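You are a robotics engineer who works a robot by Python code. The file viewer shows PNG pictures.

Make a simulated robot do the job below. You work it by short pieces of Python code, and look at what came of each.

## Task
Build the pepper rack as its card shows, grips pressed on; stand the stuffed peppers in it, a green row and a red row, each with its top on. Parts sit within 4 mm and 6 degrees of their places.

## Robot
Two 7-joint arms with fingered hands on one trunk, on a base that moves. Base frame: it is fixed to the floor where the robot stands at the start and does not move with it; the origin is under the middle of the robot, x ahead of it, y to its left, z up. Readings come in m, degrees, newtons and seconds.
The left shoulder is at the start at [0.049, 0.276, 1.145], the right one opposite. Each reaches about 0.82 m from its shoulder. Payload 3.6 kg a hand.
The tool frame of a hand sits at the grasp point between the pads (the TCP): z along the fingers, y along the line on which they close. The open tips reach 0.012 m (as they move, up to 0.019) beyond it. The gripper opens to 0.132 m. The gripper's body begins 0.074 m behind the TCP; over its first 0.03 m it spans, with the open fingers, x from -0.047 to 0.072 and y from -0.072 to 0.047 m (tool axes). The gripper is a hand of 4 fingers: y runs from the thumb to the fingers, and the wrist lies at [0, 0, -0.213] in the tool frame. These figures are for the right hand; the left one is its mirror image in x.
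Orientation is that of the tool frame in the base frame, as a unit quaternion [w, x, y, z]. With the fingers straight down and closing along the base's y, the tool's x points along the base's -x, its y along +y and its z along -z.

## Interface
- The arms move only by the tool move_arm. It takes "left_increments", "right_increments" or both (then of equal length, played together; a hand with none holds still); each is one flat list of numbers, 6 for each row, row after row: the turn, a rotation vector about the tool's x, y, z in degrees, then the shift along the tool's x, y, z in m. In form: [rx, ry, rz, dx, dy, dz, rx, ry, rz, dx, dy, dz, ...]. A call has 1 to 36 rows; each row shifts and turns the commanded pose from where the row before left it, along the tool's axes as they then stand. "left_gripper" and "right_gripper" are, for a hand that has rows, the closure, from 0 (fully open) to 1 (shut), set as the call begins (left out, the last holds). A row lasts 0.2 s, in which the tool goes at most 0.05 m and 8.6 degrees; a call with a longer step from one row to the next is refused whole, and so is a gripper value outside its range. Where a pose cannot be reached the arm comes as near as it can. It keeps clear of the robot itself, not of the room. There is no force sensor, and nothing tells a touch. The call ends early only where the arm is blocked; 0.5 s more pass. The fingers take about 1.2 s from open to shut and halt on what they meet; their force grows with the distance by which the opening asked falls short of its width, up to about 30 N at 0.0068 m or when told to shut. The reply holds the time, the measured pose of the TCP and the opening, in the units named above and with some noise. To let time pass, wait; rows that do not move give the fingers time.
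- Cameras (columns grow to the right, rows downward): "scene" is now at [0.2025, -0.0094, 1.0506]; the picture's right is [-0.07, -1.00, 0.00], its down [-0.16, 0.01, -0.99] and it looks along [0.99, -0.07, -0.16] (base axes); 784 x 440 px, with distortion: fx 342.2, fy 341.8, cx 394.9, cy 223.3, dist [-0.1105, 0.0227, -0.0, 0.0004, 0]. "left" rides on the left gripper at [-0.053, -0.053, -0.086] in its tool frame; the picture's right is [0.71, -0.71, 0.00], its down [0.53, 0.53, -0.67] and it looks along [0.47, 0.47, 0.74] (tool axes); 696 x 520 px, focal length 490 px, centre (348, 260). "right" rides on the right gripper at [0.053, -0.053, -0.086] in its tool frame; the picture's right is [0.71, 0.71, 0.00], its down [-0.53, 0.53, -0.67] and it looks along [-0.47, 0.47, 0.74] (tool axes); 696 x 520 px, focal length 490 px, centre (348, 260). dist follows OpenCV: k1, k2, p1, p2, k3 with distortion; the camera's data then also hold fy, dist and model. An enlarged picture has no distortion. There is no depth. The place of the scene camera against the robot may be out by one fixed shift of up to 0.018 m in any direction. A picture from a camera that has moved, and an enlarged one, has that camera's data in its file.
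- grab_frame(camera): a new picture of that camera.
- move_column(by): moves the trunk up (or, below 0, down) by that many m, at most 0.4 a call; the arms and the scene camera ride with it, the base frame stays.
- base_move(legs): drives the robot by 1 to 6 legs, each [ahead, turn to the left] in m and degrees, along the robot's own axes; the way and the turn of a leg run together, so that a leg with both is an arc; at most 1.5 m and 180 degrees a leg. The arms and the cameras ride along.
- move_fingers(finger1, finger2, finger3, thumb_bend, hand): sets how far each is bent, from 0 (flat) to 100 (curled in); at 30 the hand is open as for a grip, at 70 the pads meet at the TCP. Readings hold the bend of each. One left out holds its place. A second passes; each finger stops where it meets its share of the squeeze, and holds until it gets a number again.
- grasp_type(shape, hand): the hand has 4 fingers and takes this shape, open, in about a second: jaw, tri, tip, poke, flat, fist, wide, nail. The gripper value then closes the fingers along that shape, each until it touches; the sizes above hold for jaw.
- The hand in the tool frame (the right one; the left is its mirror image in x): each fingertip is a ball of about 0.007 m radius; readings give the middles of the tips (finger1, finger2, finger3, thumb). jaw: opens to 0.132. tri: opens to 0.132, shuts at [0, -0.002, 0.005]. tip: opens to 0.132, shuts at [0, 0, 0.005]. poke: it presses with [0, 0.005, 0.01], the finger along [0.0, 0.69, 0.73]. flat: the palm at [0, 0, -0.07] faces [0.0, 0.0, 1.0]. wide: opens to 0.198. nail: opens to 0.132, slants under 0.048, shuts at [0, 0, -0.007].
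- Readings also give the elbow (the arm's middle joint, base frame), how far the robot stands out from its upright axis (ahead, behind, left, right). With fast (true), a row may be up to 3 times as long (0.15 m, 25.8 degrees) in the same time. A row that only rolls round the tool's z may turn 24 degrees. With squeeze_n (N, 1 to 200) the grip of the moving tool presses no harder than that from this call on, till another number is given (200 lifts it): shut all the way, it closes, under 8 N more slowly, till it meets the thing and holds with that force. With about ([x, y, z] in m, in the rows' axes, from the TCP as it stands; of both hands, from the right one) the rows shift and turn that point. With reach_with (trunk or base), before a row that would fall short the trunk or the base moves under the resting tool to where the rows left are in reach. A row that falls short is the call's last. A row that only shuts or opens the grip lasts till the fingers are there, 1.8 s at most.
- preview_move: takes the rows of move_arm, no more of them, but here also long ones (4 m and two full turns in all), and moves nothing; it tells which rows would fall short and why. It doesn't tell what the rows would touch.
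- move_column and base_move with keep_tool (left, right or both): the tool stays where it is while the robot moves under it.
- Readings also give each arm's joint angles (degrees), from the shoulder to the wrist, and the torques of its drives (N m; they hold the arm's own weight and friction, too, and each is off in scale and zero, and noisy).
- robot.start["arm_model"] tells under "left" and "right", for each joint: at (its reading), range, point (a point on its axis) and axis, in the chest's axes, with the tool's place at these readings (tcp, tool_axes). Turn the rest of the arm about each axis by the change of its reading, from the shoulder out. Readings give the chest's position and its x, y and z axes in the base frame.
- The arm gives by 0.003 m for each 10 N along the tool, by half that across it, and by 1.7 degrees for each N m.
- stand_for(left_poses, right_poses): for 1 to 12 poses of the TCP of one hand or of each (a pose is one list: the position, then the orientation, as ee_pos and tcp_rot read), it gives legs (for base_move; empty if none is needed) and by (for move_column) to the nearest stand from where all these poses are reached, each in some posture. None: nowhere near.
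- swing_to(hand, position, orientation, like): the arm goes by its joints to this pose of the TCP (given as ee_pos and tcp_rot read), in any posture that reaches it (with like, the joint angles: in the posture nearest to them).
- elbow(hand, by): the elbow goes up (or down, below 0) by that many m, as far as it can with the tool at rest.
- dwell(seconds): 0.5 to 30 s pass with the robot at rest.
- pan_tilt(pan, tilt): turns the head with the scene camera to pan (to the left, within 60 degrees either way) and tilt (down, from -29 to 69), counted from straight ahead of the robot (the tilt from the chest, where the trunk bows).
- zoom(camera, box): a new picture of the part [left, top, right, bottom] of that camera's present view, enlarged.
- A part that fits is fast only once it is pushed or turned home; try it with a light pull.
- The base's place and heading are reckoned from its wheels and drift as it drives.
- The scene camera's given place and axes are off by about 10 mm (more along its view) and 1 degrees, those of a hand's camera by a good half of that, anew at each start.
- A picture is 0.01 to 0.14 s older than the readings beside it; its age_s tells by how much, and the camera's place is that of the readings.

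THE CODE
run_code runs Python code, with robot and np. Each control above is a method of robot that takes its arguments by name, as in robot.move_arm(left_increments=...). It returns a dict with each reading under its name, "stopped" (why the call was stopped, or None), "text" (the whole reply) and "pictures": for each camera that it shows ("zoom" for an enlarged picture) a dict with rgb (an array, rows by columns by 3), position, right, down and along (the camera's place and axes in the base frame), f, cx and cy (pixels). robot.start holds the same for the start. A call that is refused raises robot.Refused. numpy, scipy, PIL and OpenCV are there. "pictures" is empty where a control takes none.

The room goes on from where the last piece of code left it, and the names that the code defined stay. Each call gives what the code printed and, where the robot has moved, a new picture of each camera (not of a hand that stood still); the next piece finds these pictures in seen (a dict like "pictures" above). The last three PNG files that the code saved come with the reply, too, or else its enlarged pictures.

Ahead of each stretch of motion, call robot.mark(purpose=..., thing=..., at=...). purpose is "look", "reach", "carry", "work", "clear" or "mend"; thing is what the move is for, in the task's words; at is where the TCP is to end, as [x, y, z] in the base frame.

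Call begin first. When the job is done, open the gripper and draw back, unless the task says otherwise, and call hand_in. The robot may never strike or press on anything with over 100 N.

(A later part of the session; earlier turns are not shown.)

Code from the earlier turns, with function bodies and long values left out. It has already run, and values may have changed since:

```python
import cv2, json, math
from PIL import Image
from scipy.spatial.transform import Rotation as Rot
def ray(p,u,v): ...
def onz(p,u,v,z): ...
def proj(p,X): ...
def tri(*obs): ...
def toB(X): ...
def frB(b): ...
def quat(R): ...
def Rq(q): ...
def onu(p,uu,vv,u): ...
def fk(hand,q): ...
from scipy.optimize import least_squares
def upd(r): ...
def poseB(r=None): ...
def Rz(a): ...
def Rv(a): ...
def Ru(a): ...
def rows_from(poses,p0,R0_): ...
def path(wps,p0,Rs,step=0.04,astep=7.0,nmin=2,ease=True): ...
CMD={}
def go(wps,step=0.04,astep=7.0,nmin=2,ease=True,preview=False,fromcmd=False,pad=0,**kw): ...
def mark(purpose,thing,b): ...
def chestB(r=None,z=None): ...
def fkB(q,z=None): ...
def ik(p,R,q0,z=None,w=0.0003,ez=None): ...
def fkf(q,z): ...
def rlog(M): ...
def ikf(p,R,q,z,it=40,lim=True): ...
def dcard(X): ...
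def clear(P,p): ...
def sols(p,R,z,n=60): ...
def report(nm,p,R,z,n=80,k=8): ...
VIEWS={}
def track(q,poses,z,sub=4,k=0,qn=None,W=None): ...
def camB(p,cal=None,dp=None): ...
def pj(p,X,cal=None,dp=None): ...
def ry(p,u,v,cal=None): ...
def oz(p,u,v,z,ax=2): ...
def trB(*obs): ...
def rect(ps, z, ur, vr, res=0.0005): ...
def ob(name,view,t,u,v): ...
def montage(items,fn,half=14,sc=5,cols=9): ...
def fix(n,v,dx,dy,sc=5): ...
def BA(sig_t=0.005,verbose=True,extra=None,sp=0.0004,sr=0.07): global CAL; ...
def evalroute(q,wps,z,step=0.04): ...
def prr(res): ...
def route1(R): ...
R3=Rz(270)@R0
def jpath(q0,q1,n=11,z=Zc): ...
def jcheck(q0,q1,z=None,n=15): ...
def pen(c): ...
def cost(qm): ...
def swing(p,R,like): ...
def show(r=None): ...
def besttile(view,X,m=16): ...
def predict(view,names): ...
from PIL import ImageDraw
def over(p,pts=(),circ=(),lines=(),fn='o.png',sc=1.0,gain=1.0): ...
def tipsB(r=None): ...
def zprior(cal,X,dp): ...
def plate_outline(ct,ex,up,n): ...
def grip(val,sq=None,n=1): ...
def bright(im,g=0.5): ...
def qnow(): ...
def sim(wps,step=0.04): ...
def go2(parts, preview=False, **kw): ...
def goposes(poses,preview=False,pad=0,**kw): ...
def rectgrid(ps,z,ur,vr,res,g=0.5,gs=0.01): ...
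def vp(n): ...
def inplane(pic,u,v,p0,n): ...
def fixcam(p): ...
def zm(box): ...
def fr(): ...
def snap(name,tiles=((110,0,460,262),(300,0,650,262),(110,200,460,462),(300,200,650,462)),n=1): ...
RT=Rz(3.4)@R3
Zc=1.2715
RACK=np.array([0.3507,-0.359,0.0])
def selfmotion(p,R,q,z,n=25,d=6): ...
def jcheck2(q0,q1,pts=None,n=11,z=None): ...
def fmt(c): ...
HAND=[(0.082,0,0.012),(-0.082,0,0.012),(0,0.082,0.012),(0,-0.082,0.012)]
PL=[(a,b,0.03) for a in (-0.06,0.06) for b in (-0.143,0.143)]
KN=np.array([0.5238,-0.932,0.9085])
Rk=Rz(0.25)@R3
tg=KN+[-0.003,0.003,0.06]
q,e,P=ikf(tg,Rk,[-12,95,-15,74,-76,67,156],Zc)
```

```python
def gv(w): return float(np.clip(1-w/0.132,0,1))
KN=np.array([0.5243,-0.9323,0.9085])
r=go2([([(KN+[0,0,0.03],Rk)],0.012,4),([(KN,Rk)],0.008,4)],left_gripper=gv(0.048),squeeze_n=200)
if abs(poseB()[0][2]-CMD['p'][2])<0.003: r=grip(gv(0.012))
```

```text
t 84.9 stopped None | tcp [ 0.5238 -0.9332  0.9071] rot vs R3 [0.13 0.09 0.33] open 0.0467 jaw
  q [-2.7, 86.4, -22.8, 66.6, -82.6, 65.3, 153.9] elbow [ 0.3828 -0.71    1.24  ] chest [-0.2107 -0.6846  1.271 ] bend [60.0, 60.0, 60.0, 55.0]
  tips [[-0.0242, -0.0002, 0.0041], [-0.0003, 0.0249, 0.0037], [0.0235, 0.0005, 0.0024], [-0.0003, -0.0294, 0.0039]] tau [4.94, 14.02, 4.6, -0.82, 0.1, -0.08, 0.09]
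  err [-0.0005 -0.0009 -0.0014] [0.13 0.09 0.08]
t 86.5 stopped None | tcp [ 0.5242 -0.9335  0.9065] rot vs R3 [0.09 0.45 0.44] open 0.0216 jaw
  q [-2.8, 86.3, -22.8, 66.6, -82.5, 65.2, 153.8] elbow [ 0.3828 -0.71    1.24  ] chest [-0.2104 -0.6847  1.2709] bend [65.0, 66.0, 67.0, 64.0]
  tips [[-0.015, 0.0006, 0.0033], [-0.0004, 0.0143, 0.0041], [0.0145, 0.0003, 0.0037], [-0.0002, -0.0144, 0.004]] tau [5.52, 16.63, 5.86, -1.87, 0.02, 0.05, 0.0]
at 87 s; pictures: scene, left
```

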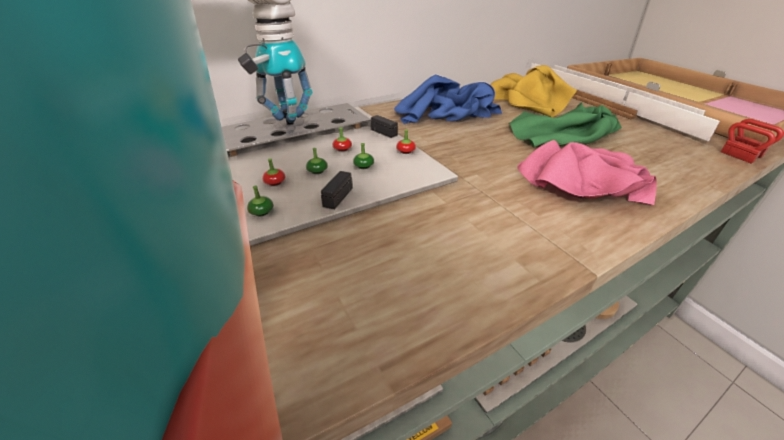

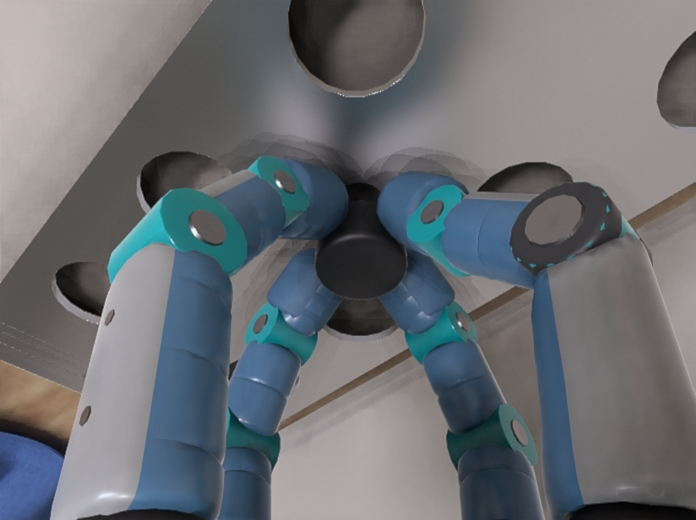

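```python
mark('carry','top plate of the rack',RACK+[0,0,0.957])
r=go2([([(KN+[0,0,0.02],Rk)],0.007,4),([(KN+[-0.010,0.010,0.095],Rk)],0.021,4)])
v=snap('P',tiles=((0,200,300,425),(250,0,550,225),(100,80,400,305),(420,0,696,207)))
p,R=poseB()
for z in (-0.0235,):
    Image.fromarray(rectgrid(vp('P'),CMD['p'][2]+z,(0.43,0.59),(-1.09,-0.77),0.0003,0.8,gs=0.02)).save('o1.png')
```

```text
t 89.4 stopped None | tcp [ 0.5137 -0.9221  1.0037] rot vs R3 [0.16 0.2  0.44] open 0.0217 jaw
  q [-27.5, 108.0, -10.2, 78.0, -60.3, 59.4, 153.0] elbow [ 0.375  -0.7057  1.3551] chest [-0.211  -0.6851  1.2716] bend [66.0, 66.0, 67.0, 64.0]
  tips [[-0.015, 0.0006, 0.0033], [-0.0001, 0.0142, 0.0044], [0.0133, -0.0006, 0.0039], [0.0008, -0.0143, 0.0028]] tau [5.66, 13.9, 5.28, -3.12, 0.2, -0.14, 0.1]
  err [-0.0006  0.0002  0.0002] [0.16 0.2  0.19]
at 89 s; pictures: scene, left, o1.png
```

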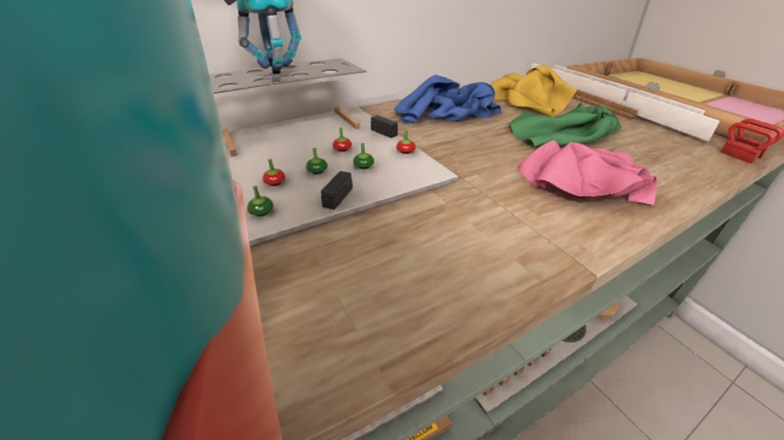

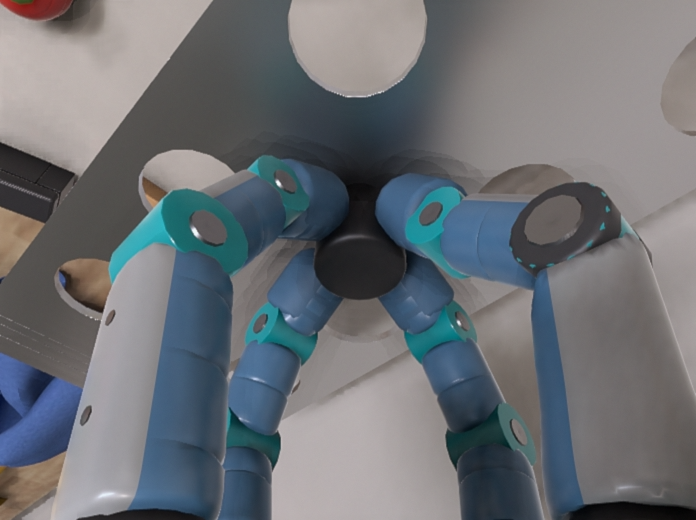

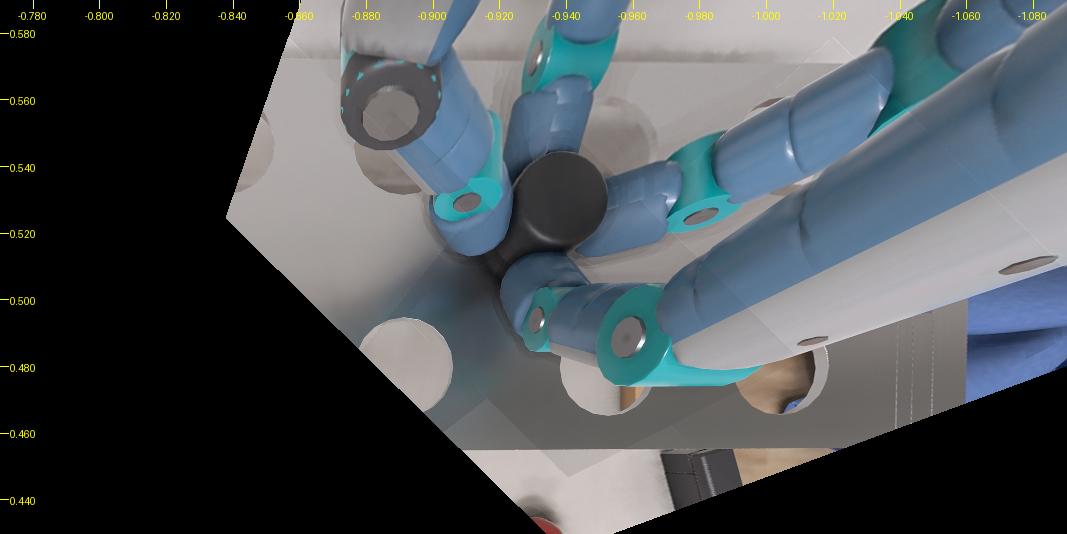

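```python
PL=[(a,b,0.028) for a in (-0.06,0.06) for b in (-0.143,0.143)]
for tgt in [(0.49,-0.80,1.02),(0.49,-0.75,1.02),(0.49,-0.70,1.02)]:
    q,e,P=ikf(np.array(tgt),Rz(1)@R3,[-50,138,-52,97,40,38,70],Zc)
    for q in selfmotion(np.array(tgt),Rz(1)@R3,q,Zc,n=2,d=10):
        c=jcheck2(qnow(),q,PL); res=evalroute(q,[[((0.46,-0.6,1.01),Rz(2)@R3),(RACK+[0,0,0.995],RT)],(RACK+[0,0,0.957],RT)],Zc); print(tgt,q.round(0),fmt(c)); prr(res[:1])
```

```text
(0.49, -0.8, 1.02) [-53. 146. -48.  98.  39.  39.  78.] {'sink': 0.013, 'dev': 0.057, 'tilt': 14.462, 'zmin': 0.994, 'umax': 0.513, 'umin': 0.447, 'cl': [0.098, 0.041, 0.053], 'ozmin': 0.951, 'oumax': 0.574}
     [ -40.   99. -117.   99.   82.   65.   -8.] mar 1 dq 8 err 0.0 clr [0.095 0.066 0.038] elb [ 0.37 -0.62  1.33]
(0.49, -0.8, 1.02) [-48. 143. -49.  98.  32.  37.  82.] {'sink': 0.013, 'dev': 0.054, 'tilt': 13.021, 'zmin': 0.993, 'umax': 0.513, 'umin': 0.451, 'cl': [0.098, 0.041, 0.049], 'ozmin': 0.952, 'oumax': 0.574}
     [ -32.   98. -127.   99.   83.   67.   -8.] mar 4 dq 9 err 0.0 clr [0.091 0.066 0.034] elb [ 0.38 -0.63  1.32]
(0.49, -0.8, 1.02) [-44. 141. -49.  98.  25.  35.  87.] {'sink': 0.013, 'dev': 0.051, 'tilt': 11.675, 'zmin': 0.993, 'umax': 0.513, 'umin': 0.455, 'cl': [0.098, 0.041, 0.046], 'ozmin': 0.953, 'oumax': 0.574}
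     [ -23.   96. -139.   99.   86.   70.   -9.] mar 6 dq 10 err 0.0 clr [0.087 0.066 0.03 ] elb [ 0.38 -0.63  1.3 ]
(0.49, -0.75, 1.02) [-59. 146. -54. 100.  53.  43.  61.] {'sink': 0.021, 'dev': 0.075, 'tilt': 19.763, 'zmin': 0.985, 'umax': 0.513, 'umin': 0.431, 'cl': [0.098, 0.041, 0.058], 'ozmin': 0.936, 'oumax': 0.574}
     [-58. 100. -96. 100.  80.  61.  -8.] mar 1 dq 7 err 0.0 clr [0.102 0.067 0.054] elb [ 0.37 -0.61  1.34]
(0.49, -0.75, 1.02) [-54. 144. -55. 101.  47.  40.  65.] {'sink': 0.022, 'dev': 0.071, 'tilt': 18.029, 'zmin': 0.985, 'umax': 0.513, 'umin': 0.436, 'cl': [0.098, 0.041, 0.053], 'ozmin': 0.939, 'oumax': 0.574}
     [ -50.  100. -105.  100.   81.   63.   -8.] mar 3 dq 8 err 0.0 clr [0.098 0.067 0.046] elb [ 0.37 -0.62  1.34]
(0.49, -0.75, 1.02) [-48. 142. -56. 101.  41.  38.  69.] {'sink': 0.023, 'dev': 0.068, 'tilt': 16.426, 'zmin': 0.984, 'umax': 0.513, 'umin': 0.441, 'cl': [0.098, 0.041, 0.049], 'ozmin': 0.939, 'oumax': 0.574}
     [ -42.  100. -115.   99.   82.   65.   -8.] mar 5 dq 8 err 0.0 clr [0.095 0.067 0.04 ] elb [ 0.37 -0.62  1.33]
(0.49, -0.75, 1.02) [-43. 140. -58. 101.  34.  36.  73.] {'sink': 0.023, 'dev': 0.064, 'tilt': 14.925, 'zmin': 0.984, 'umax': 0.513, 'umin': 0.445, 'cl': [0.098, 0.041, 0.044], 'ozmin': 0.939, 'oumax': 0.574}
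     [ -33.   98. -125.   99.   83.   67.   -8.] mar 7 dq 9 err 0.0 clr [0.092 0.067 0.035] elb [ 0.38 -0.63  1.32]
(0.49, -0.75, 1.02) [-38. 139. -59. 101.  28.  34.  78.] {'sink': 0.023, 'dev': 0.061, 'tilt': 13.502, 'zmin': 0.984, 'umax': 0.513, 'umin': 0.45, 'cl': [0.098, 0.041, 0.039], 'ozmin': 0.94, 'oumax': 0.574}
     [ -24.   97. -137.   99.   85.   70.   -9.] mar 8 dq 9 err 0.0 clr [0.088 0.067 0.031] elb [ 0.38 -0.63  1.31]
(0.49, -0.7, 1.02) [-56. 141. -60. 102.  54.  43.  53.] {'sink': 0.031, 'dev': 0.084, 'tilt': 21.562, 'zmin': 0.975, 'umax': 0.513, 'umin': 0.427, 'cl': [0.098, 0.041, 0.057], 'ozmin': 0.926, 'oumax': 0.574}
     [-57. 100. -97. 100.  80.  61.  -8.] mar 6 dq 7 err 0.0 clr [0.101 0.07  0.054] elb [ 0.37 -0.62  1.34]
(0.49, -0.7, 1.02) [-50. 140. -62. 102.  48.  40.  56.] {'sink': 0.032, 'dev': 0.08, 'tilt': 19.843, 'zmin': 0.975, 'umax': 0.513, 'umin': 0.432, 'cl': [0.098, 0.041, 0.05], 'ozmin': 0.926, 'oumax': 0.574}
     [ -50.  100. -106.  100.   81.   63.   -8.] mar 7 dq 8 err 0.0 clr [0.098 0.07  0.046] elb [ 0.37 -0.62  1.34]
(0.49, -0.7, 1.02) [-44. 138. -65. 102.  43.  38.  60.] {'sink': 0.032, 'dev': 0.076, 'tilt': 18.223, 'zmin': 0.974, 'umax': 0.513, 'umin': 0.437, 'cl': [0.098, 0.041, 0.044], 'ozmin': 0.926, 'oumax': 0.574}
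     [ -42.  100. -115.   99.   82.   65.   -8.] mar 9 dq 9 err 0.0 clr [0.095 0.07  0.04 ] elb [ 0.37 -0.62  1.33]
(0.49, -0.7, 1.02) [-38. 137. -67. 103.  37.  35.  64.] {'sink': 0.032, 'dev': 0.072, 'tilt': 16.677, 'zmin': 0.975, 'umax': 0.513, 'umin': 0.442, 'cl': [0.098, 0.041, 0.038], 'ozmin': 0.927, 'oumax': 0.574}
     [ -33.   99. -125.   99.   83.   67.   -8.] mar 10 dq 9 err 0.0 clr [0.092 0.07  0.035] elb [ 0.38 -0.63  1.32]
(0.49, -0.7, 1.02) [-32. 136. -70. 103.  31.  34.  69.] {'sink': 0.031, 'dev': 0.067, 'tilt': 15.186, 'zmin': 0.975, 'umax': 0.513, 'umin': 0.447, 'cl': [0.098, 0.041, 0.034], 'ozmin': 0.929, 'oumax': 0.574}
     [ -25.   97. -136.   99.   85.   69.   -9.] mar 11 dq 9 err 0.0 clr [0.088 0.07  0.032] elb [ 0.38 -0.63  1.31]
at 89 s; pictures: none, as the robot has not moved
```

```python
tgt=np.array([0.49,-0.80,1.015])
q,e,P=ikf(tgt,Rz(1)@R3,[-49,142,-49,98,33,37,82],Zc); print(q.round(0),e)
r=swing(tgt,Rz(1)@R3,q)
w=[((0.46,-0.6,1.008),Rz(2)@R3),(RACK+[0,0,0.997],RT)]; w3=[(RACK+[0,0,0.985],RT)]
res=sim(w+w3); parts=[(w,0.035,6),(w3,0.006,4)]
r=go2(parts,preview=True)
if 'every row' in r['text'] and res[0][1]>1 and res[0][3]<0.001:
    r=go2(parts)
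    v=snap('Q',tiles=((0,200,300,425),(250,0,550,225),(100,80,400,305),(420,0,696,207)))
    Image.fromarray(rectgrid(vp('Q'),CMD['p'][2]-0.0245,(0.27,0.43),(-0.52,-0.20),0.0003,0.8,gs=0.02)).save('o1.png')
```

```text
[-49. 143. -48.  98.  32.  36.  82.] 1.3279467667624e-07
t 92.1 stopped None | tcp [ 0.4907 -0.8001  1.0145] rot vs R3 [-0.13 -0.09  0.92] open 0.0218 jaw
  q [-46.6, 142.3, -48.9, 97.9, 29.6, 35.7, 83.6] elbow [ 0.3011 -0.8079  1.4489] chest [-0.2103 -0.6856  1.2709] bend [66.0, 66.0, 67.0, 64.0]
  tips [[-0.015, 0.0006, 0.0033], [-0.0001, 0.0142, 0.0044], [0.0133, -0.0006, 0.0039], [0.0008, -0.0143, 0.0028]] tau [5.84, 8.56, -1.97, -3.72, -0.04, -0.19, 0.1]
  err [ 0.0007 -0.0001 -0.0005] [-0.13 -0.09 -0.08] dq [ 2.8 -0.7 -1.3  0.2 -2.8 -0.4  1.6]
     [ -27.   97. -132.   98.   85.   67.   -9.] mar 5 dq 11 err 0.0 clr [0.088 0.066 0.033] elb [ 0.38 -0.63  1.31]
18 every row is in reach
t 96.2 stopped None | tcp [ 0.3515 -0.3593  0.9856] rot vs R3 [-0.02 -0.11  3.25] open 0.0212 jaw
  q [-33.7, 97.7, -124.2, 98.2, 83.5, 66.2, -8.2] elbow [ 0.3743 -0.6221  1.3149] chest [-0.2101 -0.6837  1.2694] bend [66.0, 66.0, 67.0, 64.0]
  tips [[-0.015, 0.0006, 0.0033], [-0.0006, 0.014, 0.0032], [0.0133, -0.0006, 0.0039], [0.0008, -0.0143, 0.0028]] tau [-8.09, 12.45, -6.82, -1.12, 0.03, -0.13, 0.07]
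  err [ 0.0008 -0.0003  0.0006] [-0.02 -0.11 -0.15]
at 96 s; pictures: scene, left, o1.png
```

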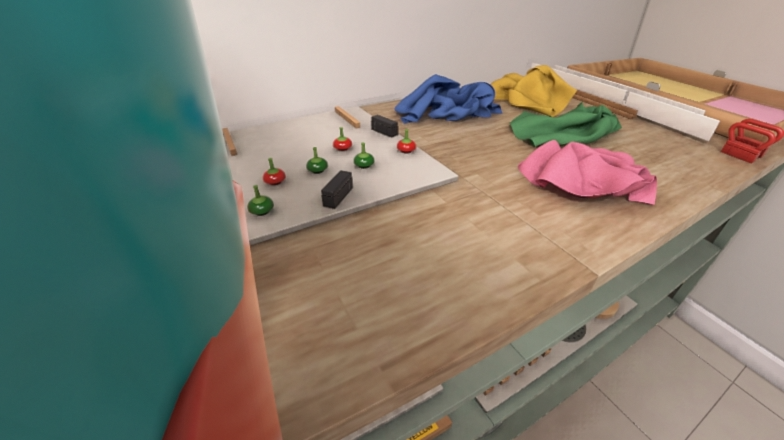

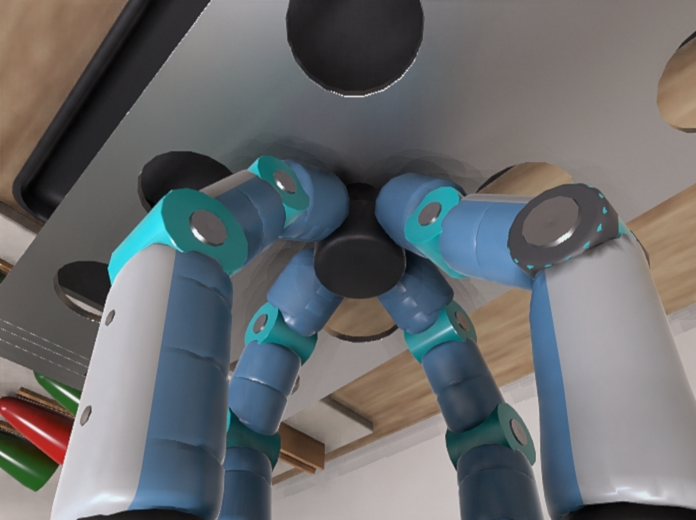

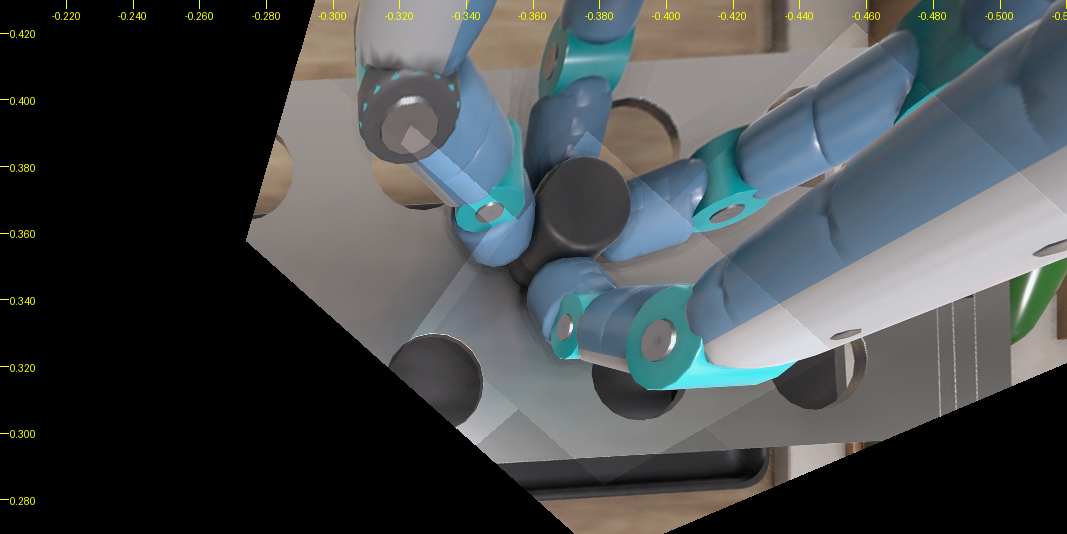

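```python
from scipy.ndimage import map_coordinates, gaussian_filter
def prep(p,s=1.0):
    k='_g%.1f'%s
    if k not in p: p[k]=np.stack([gaussian_filter(np.sqrt(p['rgb'][...,c].astype(float)/255),s) for c in range(3)],-1)
    return p[k]
def edge_search(p,uv,nrm,rng_,s=1.0,prior=0.3):
    g=prep(p,s); t=np.arange(-rng_,rng_+0.01,0.25); S=uv[:,None,:]+t[None,:,None]*nrm[:,None,:]
    tan=np.stack([-nrm[:,1],nrm[:,0]],1); acc=0
    for o in (-1.5,0,1.5):
        Q=S+o*tan[:,None,:]; acc=acc+np.stack([map_coordinates(g[...,c],[Q[...,1],Q[...,0]],order=1,mode='nearest') for c in range(3)],-1)
    d=np.linalg.norm(np.gradient(acc/3,0.25,axis=1),axis=-1); i=np.argmax(d*(1-prior*(t/rng_)**2),axis=1)
    return t[i],d[np.arange(len(i)),i]
def fit_edges(pics,model,x0,sig,ranges=(12,6,3),thr=0.012,mask=None,draw=None,s=1.0,verbose=True):
    # model(x,pic)-> (points, points shifted along the tangent)
    x=np.array(x0,float); sig=np.array(sig,float)
    for rg in ranges:
        data=[]
        for p in pics:
            P,Pt=model(x,p); uv=pj(p,P); tg=pj(p,Pt)-uv; tg/=np.linalg.norm(tg,axis=1)[:,None]+1e-12; nr=np.stack([-tg[:,1],tg[:,0]],1)
            h,w=p['rgb'].shape[:2]; k=p['f']/1000; r_=max(1.5,rg*k)
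            ok=(uv[:,0]>r_)&(uv[:,0]<w-r_)&(uv[:,1]>r_)&(uv[:,1]<h-r_)
            if mask is not None: ok&=mask(p,P,uv)
            idx=np.where(ok)[0]
            if len(idx)==0: continue
            t,st=edge_search(p,uv[idx],nr[idx],r_,s); g=(st>thr)&(np.abs(t)<r_-0.3)
            data.append((p,idx[g],uv[idx[g]]+t[g,None]*nr[idx[g]],nr[idx[g]]))
        def res(x_):
            return np.concatenate([((pj(p,model(x_,p)[0][i])-m)*nr).sum(1)*1000/p['f'] for p,i,m,nr in data]+[(x_-x0)/sig])
        so=least_squares(res,x,loss='cauchy',f_scale=max(0.7,rg/6),x_scale=sig); x=so.x
    e=so.fun[:-len(x)]
    try: sd=np.sqrt(np.diag(np.linalg.inv(so.jac.T@so.jac)))
    except Exception: sd=np.full(len(x),np.nan)
    if verbose: print('fit',x,'sd',sd,'n',len(e),'inl',int((np.abs(e)<1.2).sum()),'med',np.median(np.abs(e)).round(2))
    if draw is not None:
        p=draw[0]; sc=draw[2] if len(draw)>2 else 1.5
        im=Image.fromarray(bright(p['rgb'],0.75)).resize((int(696*sc),int(520*sc)),Image.BICUBIC); d=ImageDraw.Draw(im)
        P=model(x,p)[0]; uv=pj(p,P)
        if mask is not None: uv=uv[mask(p,P,uv)]
        for a,b in (uv+0.5)*sc-0.5: d.ellipse([a-1,b-1,a+1,b+1],fill=(255,0,255))
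        im.save(draw[1])
    return x,sd,e
def seg(a,b,n): 
    a,b=np.array(a,float),np.array(b,float); P=a+np.linspace(0,1,n)[:,None]*(b-a); return P,P+1e-4*(b-a)/np.linalg.norm(b-a)
def circ(c,r_,n,a0=0,a1=360):
    t=np.radians(np.linspace(a0,a1,n,endpoint=False)); f=lambda t:np.array(c)+r_*np.stack([np.cos(t),np.sin(t),0*t],1); return f(t),f(t+0.01)
def cat(l): return np.vstack([a for a,b in l]),np.vstack([b for a,b in l])
HOLES=[(a,b,0) for a in (-0.0329,0.0329) for b in (0.084,0.031,-0.031,-0.084)]
def tpmodel(W=0.0579,Ln=0.1414,rh=0.01445):
    return cat([seg((-W,-Ln,0),(-W,Ln,0),100),seg((W,-Ln,0),(W,Ln,0),100),seg((-W,-Ln,0),(W,-Ln,0),50),seg((-W,Ln,0),(W,Ln,0),50)]+[circ(h,rh,36) for h in HOLES])
TPM=tpmodel()
def rigid(M):
    def m(x,p):
        R=Rot.from_euler('xyz',x[3:6],degrees=True).as_matrix(); return M[0]@R.T+x[:3],M[1]@R.T+x[:3]
    return m
def polymask(full,polys):
    m=np.zeros((520,696),np.uint8)
    for q in polys: cv2.fillPoly(m,[np.array(q,np.int32)],1)
    def mk(p,P,uv):
        w=np.round(pj(full,P)).astype(int); ins=(w[:,0]>=0)&(w[:,0]<696)&(w[:,1]>=0)&(w[:,1]<520)
        return ins&(m[np.clip(w[:,1],0,519),np.clip(w[:,0],0,695)]==0)
    return mk
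FING_OPEN=[[(0,0),(145,0),(145,50),(120,120),(135,215),(150,300),(165,345),(228,335),(240,520),(0,520)],[(696,0),(590,0),(595,80),(640,150),(615,215),(590,330),(485,335),(490,520),(696,520)]]
for n in ('N','O'):
    x,sd,e=fit_edges(VIEWS[n]['tiles'],rigid(TPM),[0.524,-0.932,0.8835,0,0,0.25],[.005,.005,.005,2,2,2],mask=polymask(VIEWS[n]['full'],FING_OPEN+[[(315,120),(395,120),(395,205),(315,205)]]))
FK=[[(45,520),(100,260),(150,180),(245,160),(265,148),(350,165),(380,165),(470,175),(510,190),(580,175),(640,230),(696,370),(696,520),(450,520),(440,420),(395,340),(385,300),(335,300),(310,370),(285,520)]]
xq,sd,e=fit_edges(VIEWS['Q']['tiles'],rigid(TPM),[0.3507,-0.359,0.9605,0,0,3.4],[.003,.003,.003,2,2,2],mask=polymask(VIEWS['Q']['full'],FK),draw=(VIEWS['Q']['full'],'o1.png',2))
```

```text
fit [ 0.5241 -0.9319  0.8827 -0.2511 -0.3595  0.2278] sd [0.     0.     0.0001 0.0386 0.0653 0.0244] n 677 inl 602 med 0.28
fit [ 0.5246 -0.9323  0.8826  0.432  -0.8728  0.5917] sd [0.0001 0.0001 0.0003 0.2888 0.2161 0.1262] n 90 inl 75 med 0.28
fit [ 0.3498 -0.3593  0.9614 -0.0716 -1.2272  3.3326] sd [0.     0.     0.0001 0.0462 0.1225 0.0384] n 123 inl 93 med 0.6
at 96 s; pictures: o1.png
```

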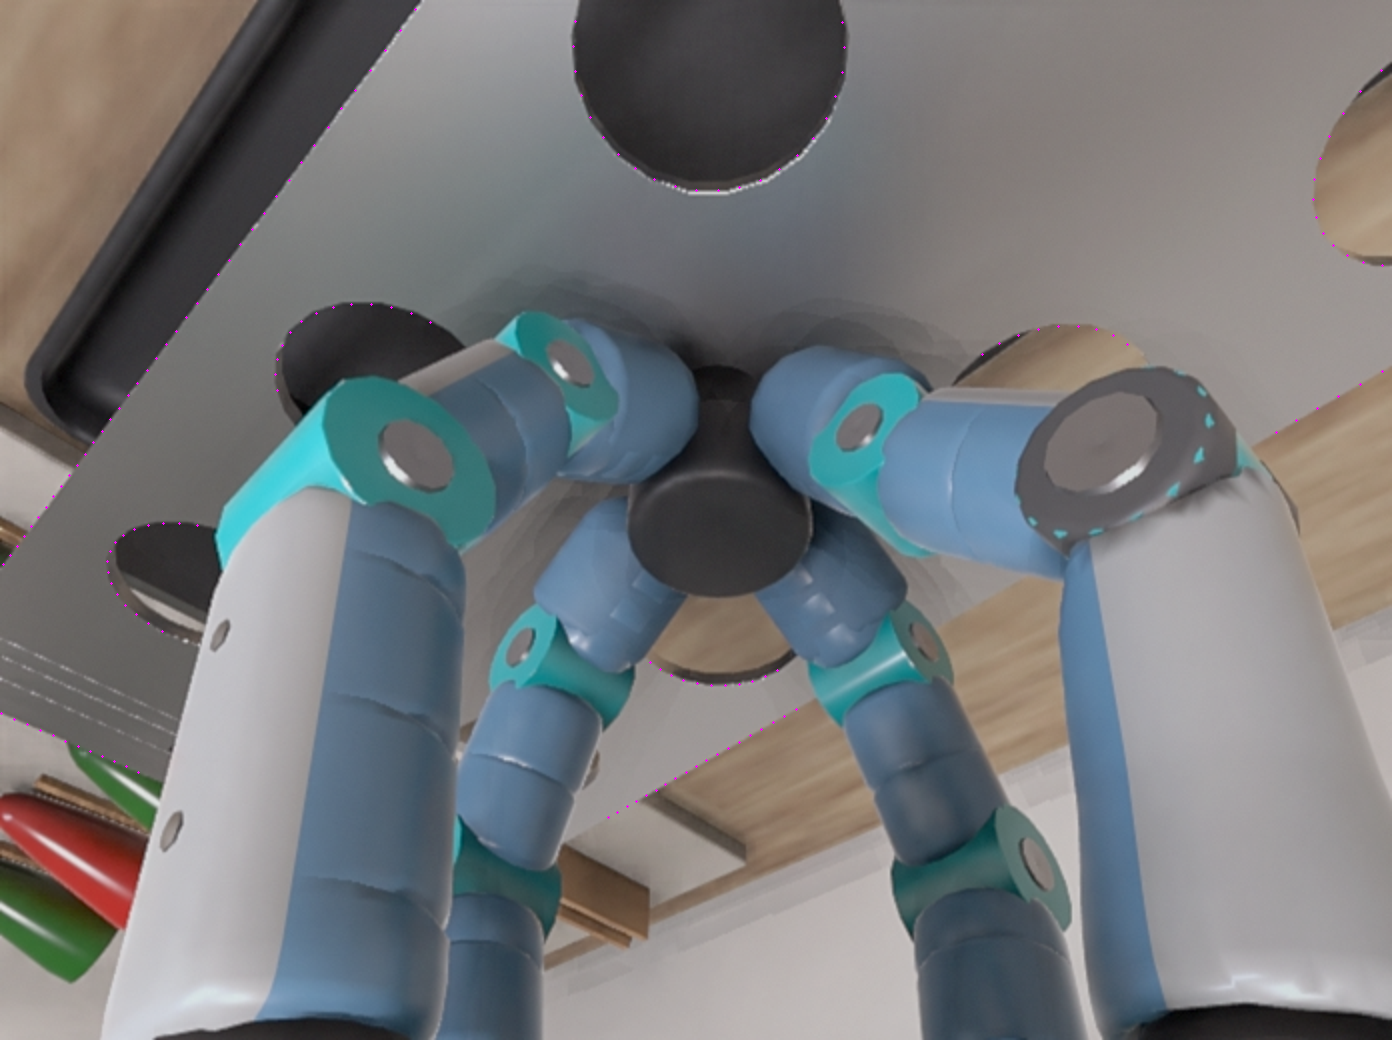

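```python
Rn=Rz(-0.05)@Rv(0.6)@CMD['R']
t1=CMD['p']+[0.0011,0.0003,-0.005]; t2=t1+[0,0,-0.011]
r=go2([([(t1,Rn)],0.003,3),([(t2,Rn)],0.003,3)])
v=snap('R',tiles=((0,200,300,425),(250,0,550,225),(100,80,400,305),(420,0,696,207),(200,220,500,445)))
xq,sd,e=fit_edges(VIEWS['R']['tiles'],rigid(TPM),[0.3507,-0.359,0.9454,0,-0.6,3.3],[.003,.003,.003,2,2,2],mask=polymask(VIEWS['R']['full'],FK))
```

```text
t 97.9 stopped None | tcp [ 0.3525 -0.3598  0.9706] rot vs R3 [0.09 0.45 3.25] open 0.0215 jaw
  q [-32.8, 96.4, -123.3, 97.2, 84.0, 64.3, -7.8] elbow [ 0.3742 -0.6214  1.3041] chest [-0.2101 -0.6837  1.2694] bend [66.0, 67.0, 67.0, 64.0]
  tips [[-0.015, 0.0006, 0.0033], [-0.0006, 0.014, 0.0032], [0.0133, -0.0006, 0.0039], [-0.0001, -0.0133, 0.0029]] tau [-7.97, 12.76, -6.89, -0.98, 0.04, -0.19, 0.02]
  err [ 0.0007 -0.0011  0.0016] [ 0.07 -0.15 -0.1 ]
fit [ 0.3507 -0.3588  0.9455 -1.0728 -0.6631  3.3126] sd [0.     0.     0.0001 0.0366 0.059  0.034 ] n 155 inl 124 med 0.41
at 98 s; pictures: scene, left, 201_zoom.png, 202_zoom.png, 203_zoom.png
```

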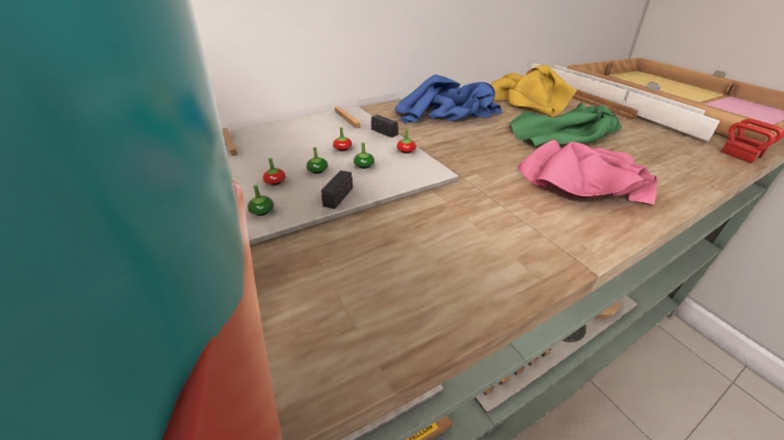

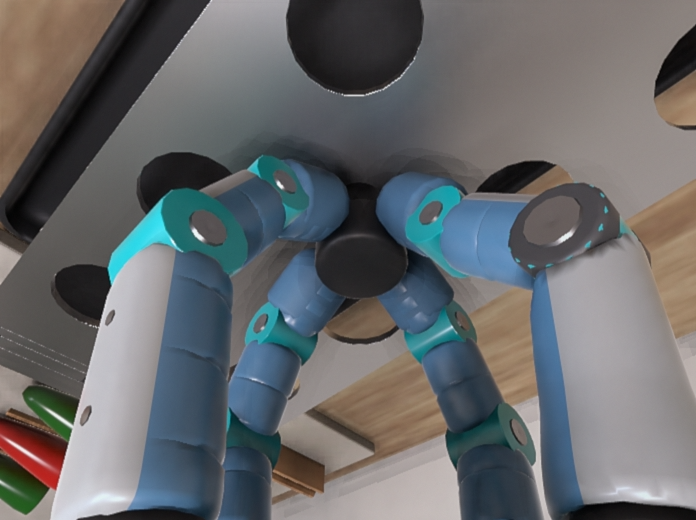

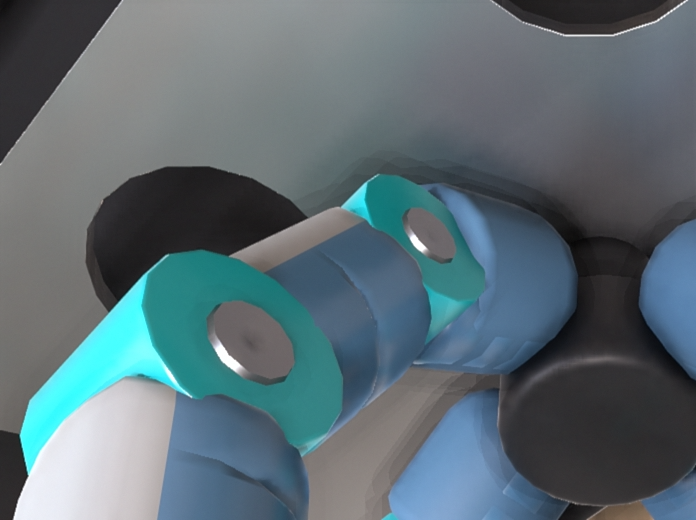

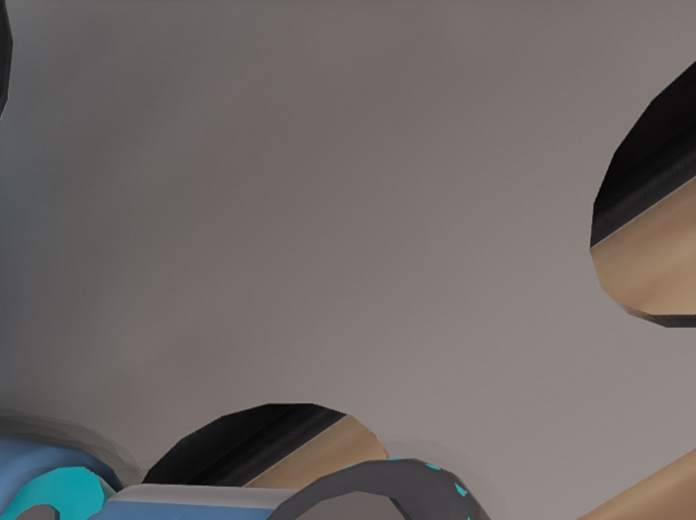

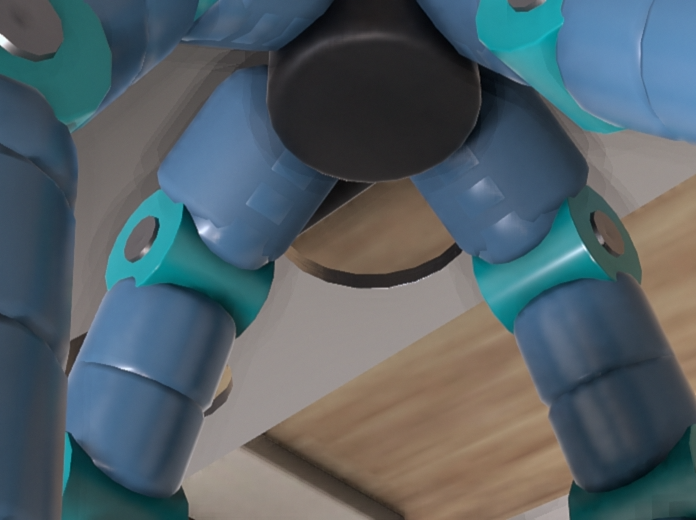

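```python
r=go2([([(CMD['p']+[0,0,-0.007],CMD['R'])],0.0025,3)])
TL=((0,200,300,425),(250,0,550,225),(100,80,400,305),(420,0,696,207),(200,220,500,445))
v=snap('S',tiles=TL)
xq,sd,e=fit_edges(VIEWS['S']['tiles'],rigid(TPM),[0.3507,-0.359,0.9385,-1.5,-0.6,3.3],[.003,.003,.003,2,2,2],ranges=(20,10,5,3),mask=polymask(VIEWS['S']['full'],FK),draw=(VIEWS['S']['full'],'o1.png',1.5))
```

```text
t 99.0 stopped None | tcp [ 0.3533 -0.3576  0.9624] rot vs R3 [0.09 0.45 3.25] open 0.0215 jaw
  q [-32.7, 95.3, -122.9, 96.3, 84.7, 63.8, -7.8] elbow [ 0.3752 -0.6196  1.3017] chest [-0.2101 -0.6836  1.2694] bend [66.0, 67.0, 67.0, 64.0]
  tips [[-0.015, 0.0006, 0.0033], [-0.0006, 0.014, 0.0032], [0.0133, -0.0006, 0.0039], [-0.0001, -0.0133, 0.0029]] tau [-8.23, 12.25, -6.88, -0.98, 0.07, -0.18, 0.06]
  err [0.0015 0.0011 0.0004] [ 0.07 -0.15 -0.1 ]
fit [ 0.3508 -0.3588  0.9385 -1.1648 -0.6902  3.4106] sd [0.     0.     0.0001 0.0332 0.0578 0.0341] n 156 inl 129 med 0.33
at 99 s; pictures: scene, left, o1.png
```

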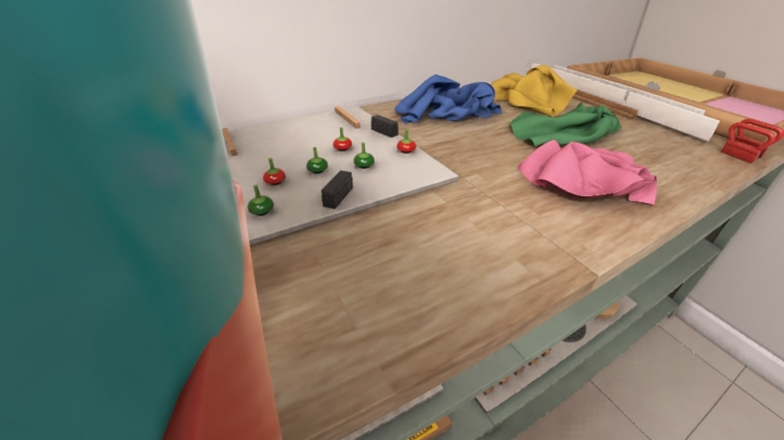

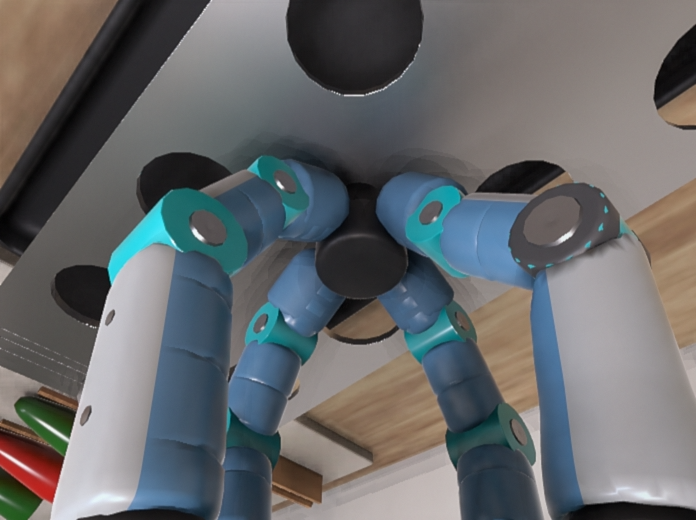

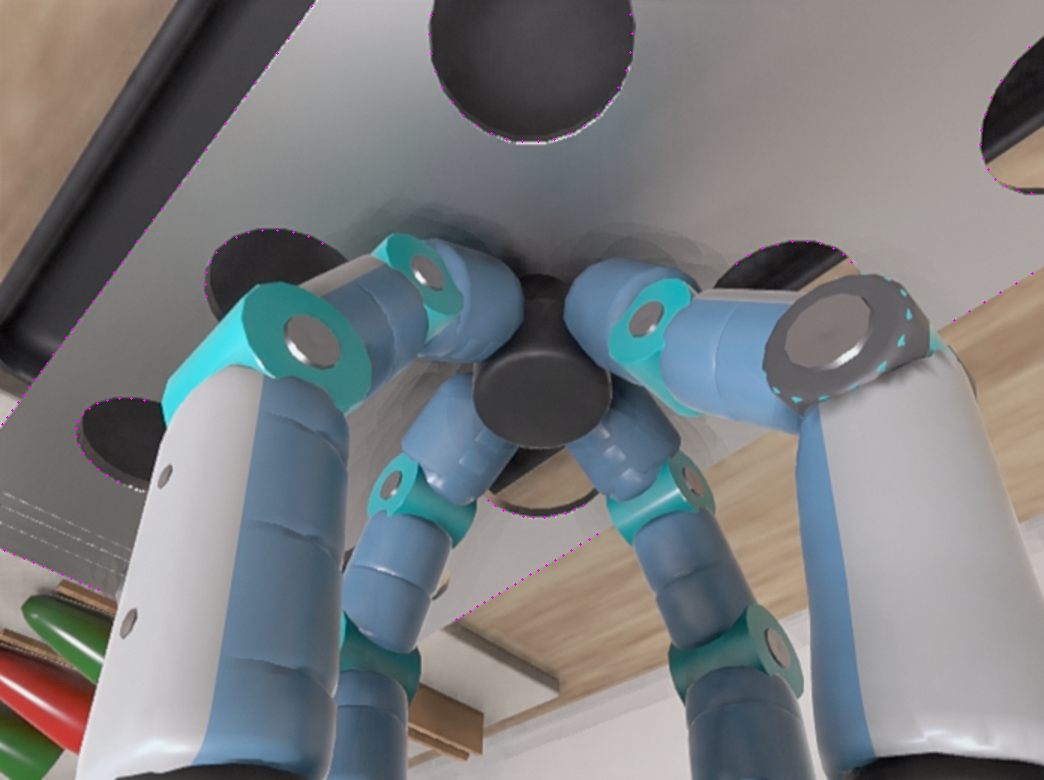

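```python
r=go2([([(CMD['p']+[0,0,-0.006],CMD['R'])],0.003,3)])
v=snap('T',tiles=TL)
xq,sd,e=fit_edges(VIEWS['T']['tiles'],rigid(TPM),[0.3507,-0.359,0.933,-0.3,-0.6,3.3],[.003,.003,.003,2,2,2],ranges=(20,10,5,3),mask=polymask(VIEWS['T']['full'],FK))
if abs(xq[3])<0.6:
    c0=CMD['p'].copy(); mark('clear','top plate of the rack',c0+[0,0,0.06])
    r=goposes([(c0+[0,0,0.001],CMD['R'])]*2,left_gripper=gv(0.10))
    r=go2([([(c0+[0,0,0.03],RT)],0.015,4),([((0.352,-0.372,1.02),RT)],0.021,4)])
    v=snap('U')
```

```text
t 100.1 stopped None | tcp [ 0.3511 -0.3589  0.9571] rot vs R3 [0.29 0.29 3.25] open 0.0215 jaw
  q [-32.4, 95.1, -122.6, 96.1, 84.9, 63.1, -7.7] elbow [ 0.3743 -0.62    1.2976] chest [-0.2116 -0.6844  1.2708] bend [66.0, 67.0, 67.0, 64.0]
  tips [[-0.015, 0.0006, 0.0033], [-0.0006, 0.014, 0.0032], [0.0133, -0.0006, 0.0039], [-0.0001, -0.0133, 0.0029]] tau [-6.28, 11.48, -5.08, -0.84, 0.13, -0.13, 0.08]
  err [-0.0007 -0.0002  0.0011] [ 0.28 -0.3  -0.1 ]
fit [ 0.3505 -0.3584  0.9326 -0.0694 -0.2884  3.5012] sd [0.     0.     0.0001 0.0338 0.0575 0.0327] n 153 inl 126 med 0.3
t 101.0 stopped None | tcp [ 0.3511 -0.3594  0.9567] rot vs R3 [0.07 0.34 3.25] open 0.042 jaw
  q [-32.4, 95.1, -122.5, 96.1, 84.9, 63.2, -7.7] elbow [ 0.3743 -0.62    1.2976] chest [-0.2117 -0.6844  1.2707] bend [59.0, 60.0, 60.0, 57.0]
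  tips [[-0.0251, -0.0004, 0.004], [0.0002, 0.0249, 0.0037], [0.0244, 0.0, 0.0045], [0.0005, -0.0261, 0.0034]] tau [-6.12, 10.01, -5.17, -1.1, 0.11, -0.15, 0.05]
  err [-0.0007 -0.0007 -0.0003] [ 0.06 -0.26 -0.1 ]
t 102.7 stopped None | tcp [ 0.3529 -0.3696  1.021 ] rot vs R3 [-0.02 -0.11  3.37] open 0.0974 jaw
  q [-35.6, 103.0, -124.5, 101.4, 79.7, 67.8, -7.3] elbow [ 0.3701 -0.6393  1.3391] chest [-0.2116 -0.6842  1.2707] bend [40.0, 40.0, 40.0, 41.0]
  tips [[-0.0563, 0.0005, 0.0064], [-0.0002, 0.0569, 0.0046], [0.0565, -0.0003, 0.0052], [0.0004, -0.0565, 0.0051]] tau [-6.08, 10.07, -5.15, -1.51, 0.05, -0.07, 0.09]
  err [0.0009 0.0024 0.001 ] [-0.02 -0.11 -0.03]
at 103 s; pictures: scene, left, 224_zoom.png, 225_zoom.png, 226_zoom.png
```

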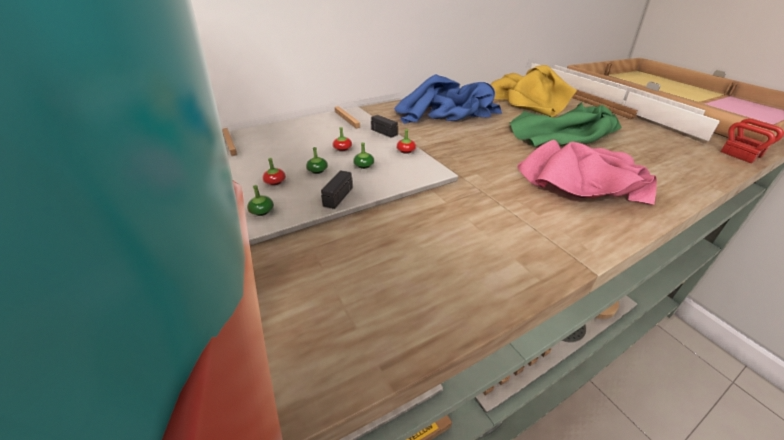

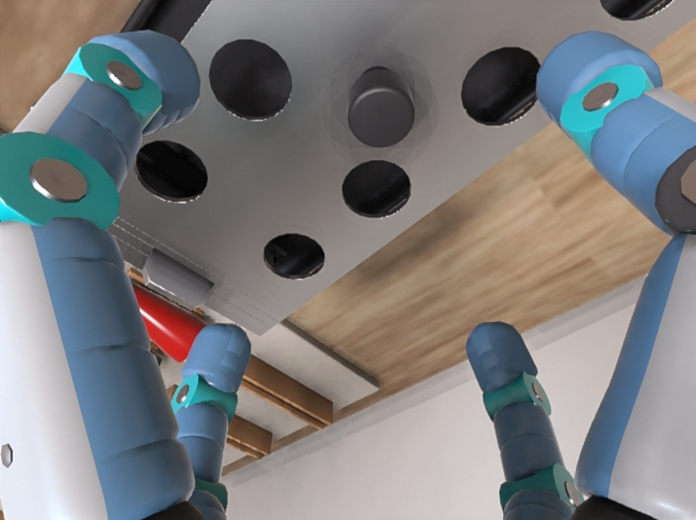

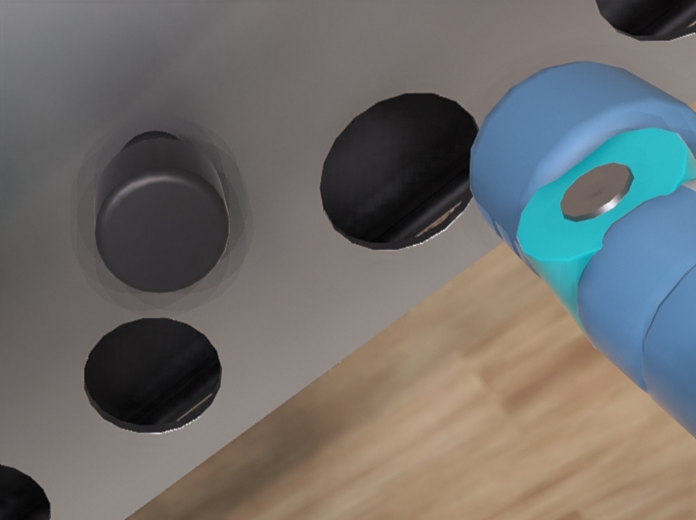

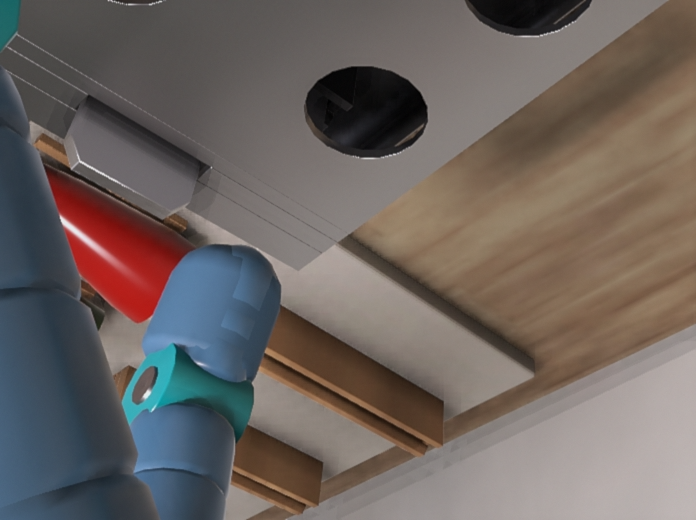

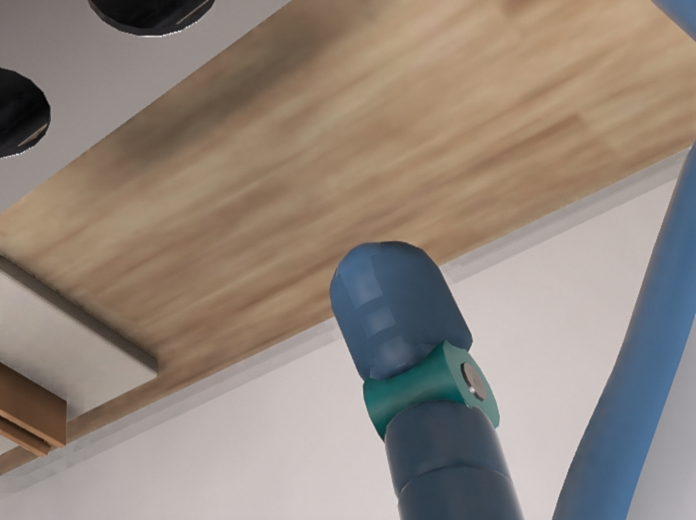

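```python
FU=[[(0,0),(205,20),(205,110),(135,150),(125,230),(165,330),(260,315),(250,520),(0,520)],[(696,0),(696,520),(480,520),(460,315),(600,315),(625,225),(530,100),(540,25),(660,25)],[(340,55),(425,55),(425,150),(340,150)]]
xU,sd,e=fit_edges(VIEWS['U']['tiles'],rigid(TPM),[0.3507,-0.359,0.933,0,-0.3,3.3],[.003,.003,.003,2,2,2],ranges=(20,10,5,3),mask=polymask(VIEWS['U']['full'],FU))
ims=[rectgrid(vp(n),0.892,(0.23,0.31),(-0.99,-0.89),0.00025,0.45,gs=0.02) for n in 'LAC']+[]
ims2=[rectgrid(vp('L'),0.892,(0.385,0.465),(-1.14,-1.04),0.00025,0.45,gs=0.02)]
Image.fromarray(np.vstack([np.hstack(ims),np.hstack(ims2*3)[:ims[0].shape[0],:np.hstack(ims).shape[1]]])).save('o1.png')
At=VIEWS['A']['tiles'][1]; Ct=VIEWS['C']['tiles'][1]
for a,c in [((171,124),(635,234)),((341,140),(629,389)),((333,188),(567,396)),((167,179),(561,246)),((167,100),(617,183))]: print(trB((At,*a),(Ct,*c)))
```

```text
fit [ 0.3508 -0.361   0.9339 -0.1428 -0.1275  3.4324] sd [0.0001 0.0001 0.0001 0.0637 0.0858 0.0398] n 430 inl 414 med 0.24
(array([ 0.2702, -0.9612,  0.8922]), array([0.0012, 0.0012]))
(array([ 0.235 , -0.9193,  0.8928]), array([0.0007, 0.0007]))
(array([ 0.2466, -0.907 ,  0.8901]), array([0.0004, 0.0004]))
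(array([ 0.2835, -0.949 ,  0.8907]), array([0.0006, 0.0006]))
(array([ 0.2706, -0.9612,  0.8677]), array([0.0004, 0.0004]))
at 103 s; pictures: o1.png
```

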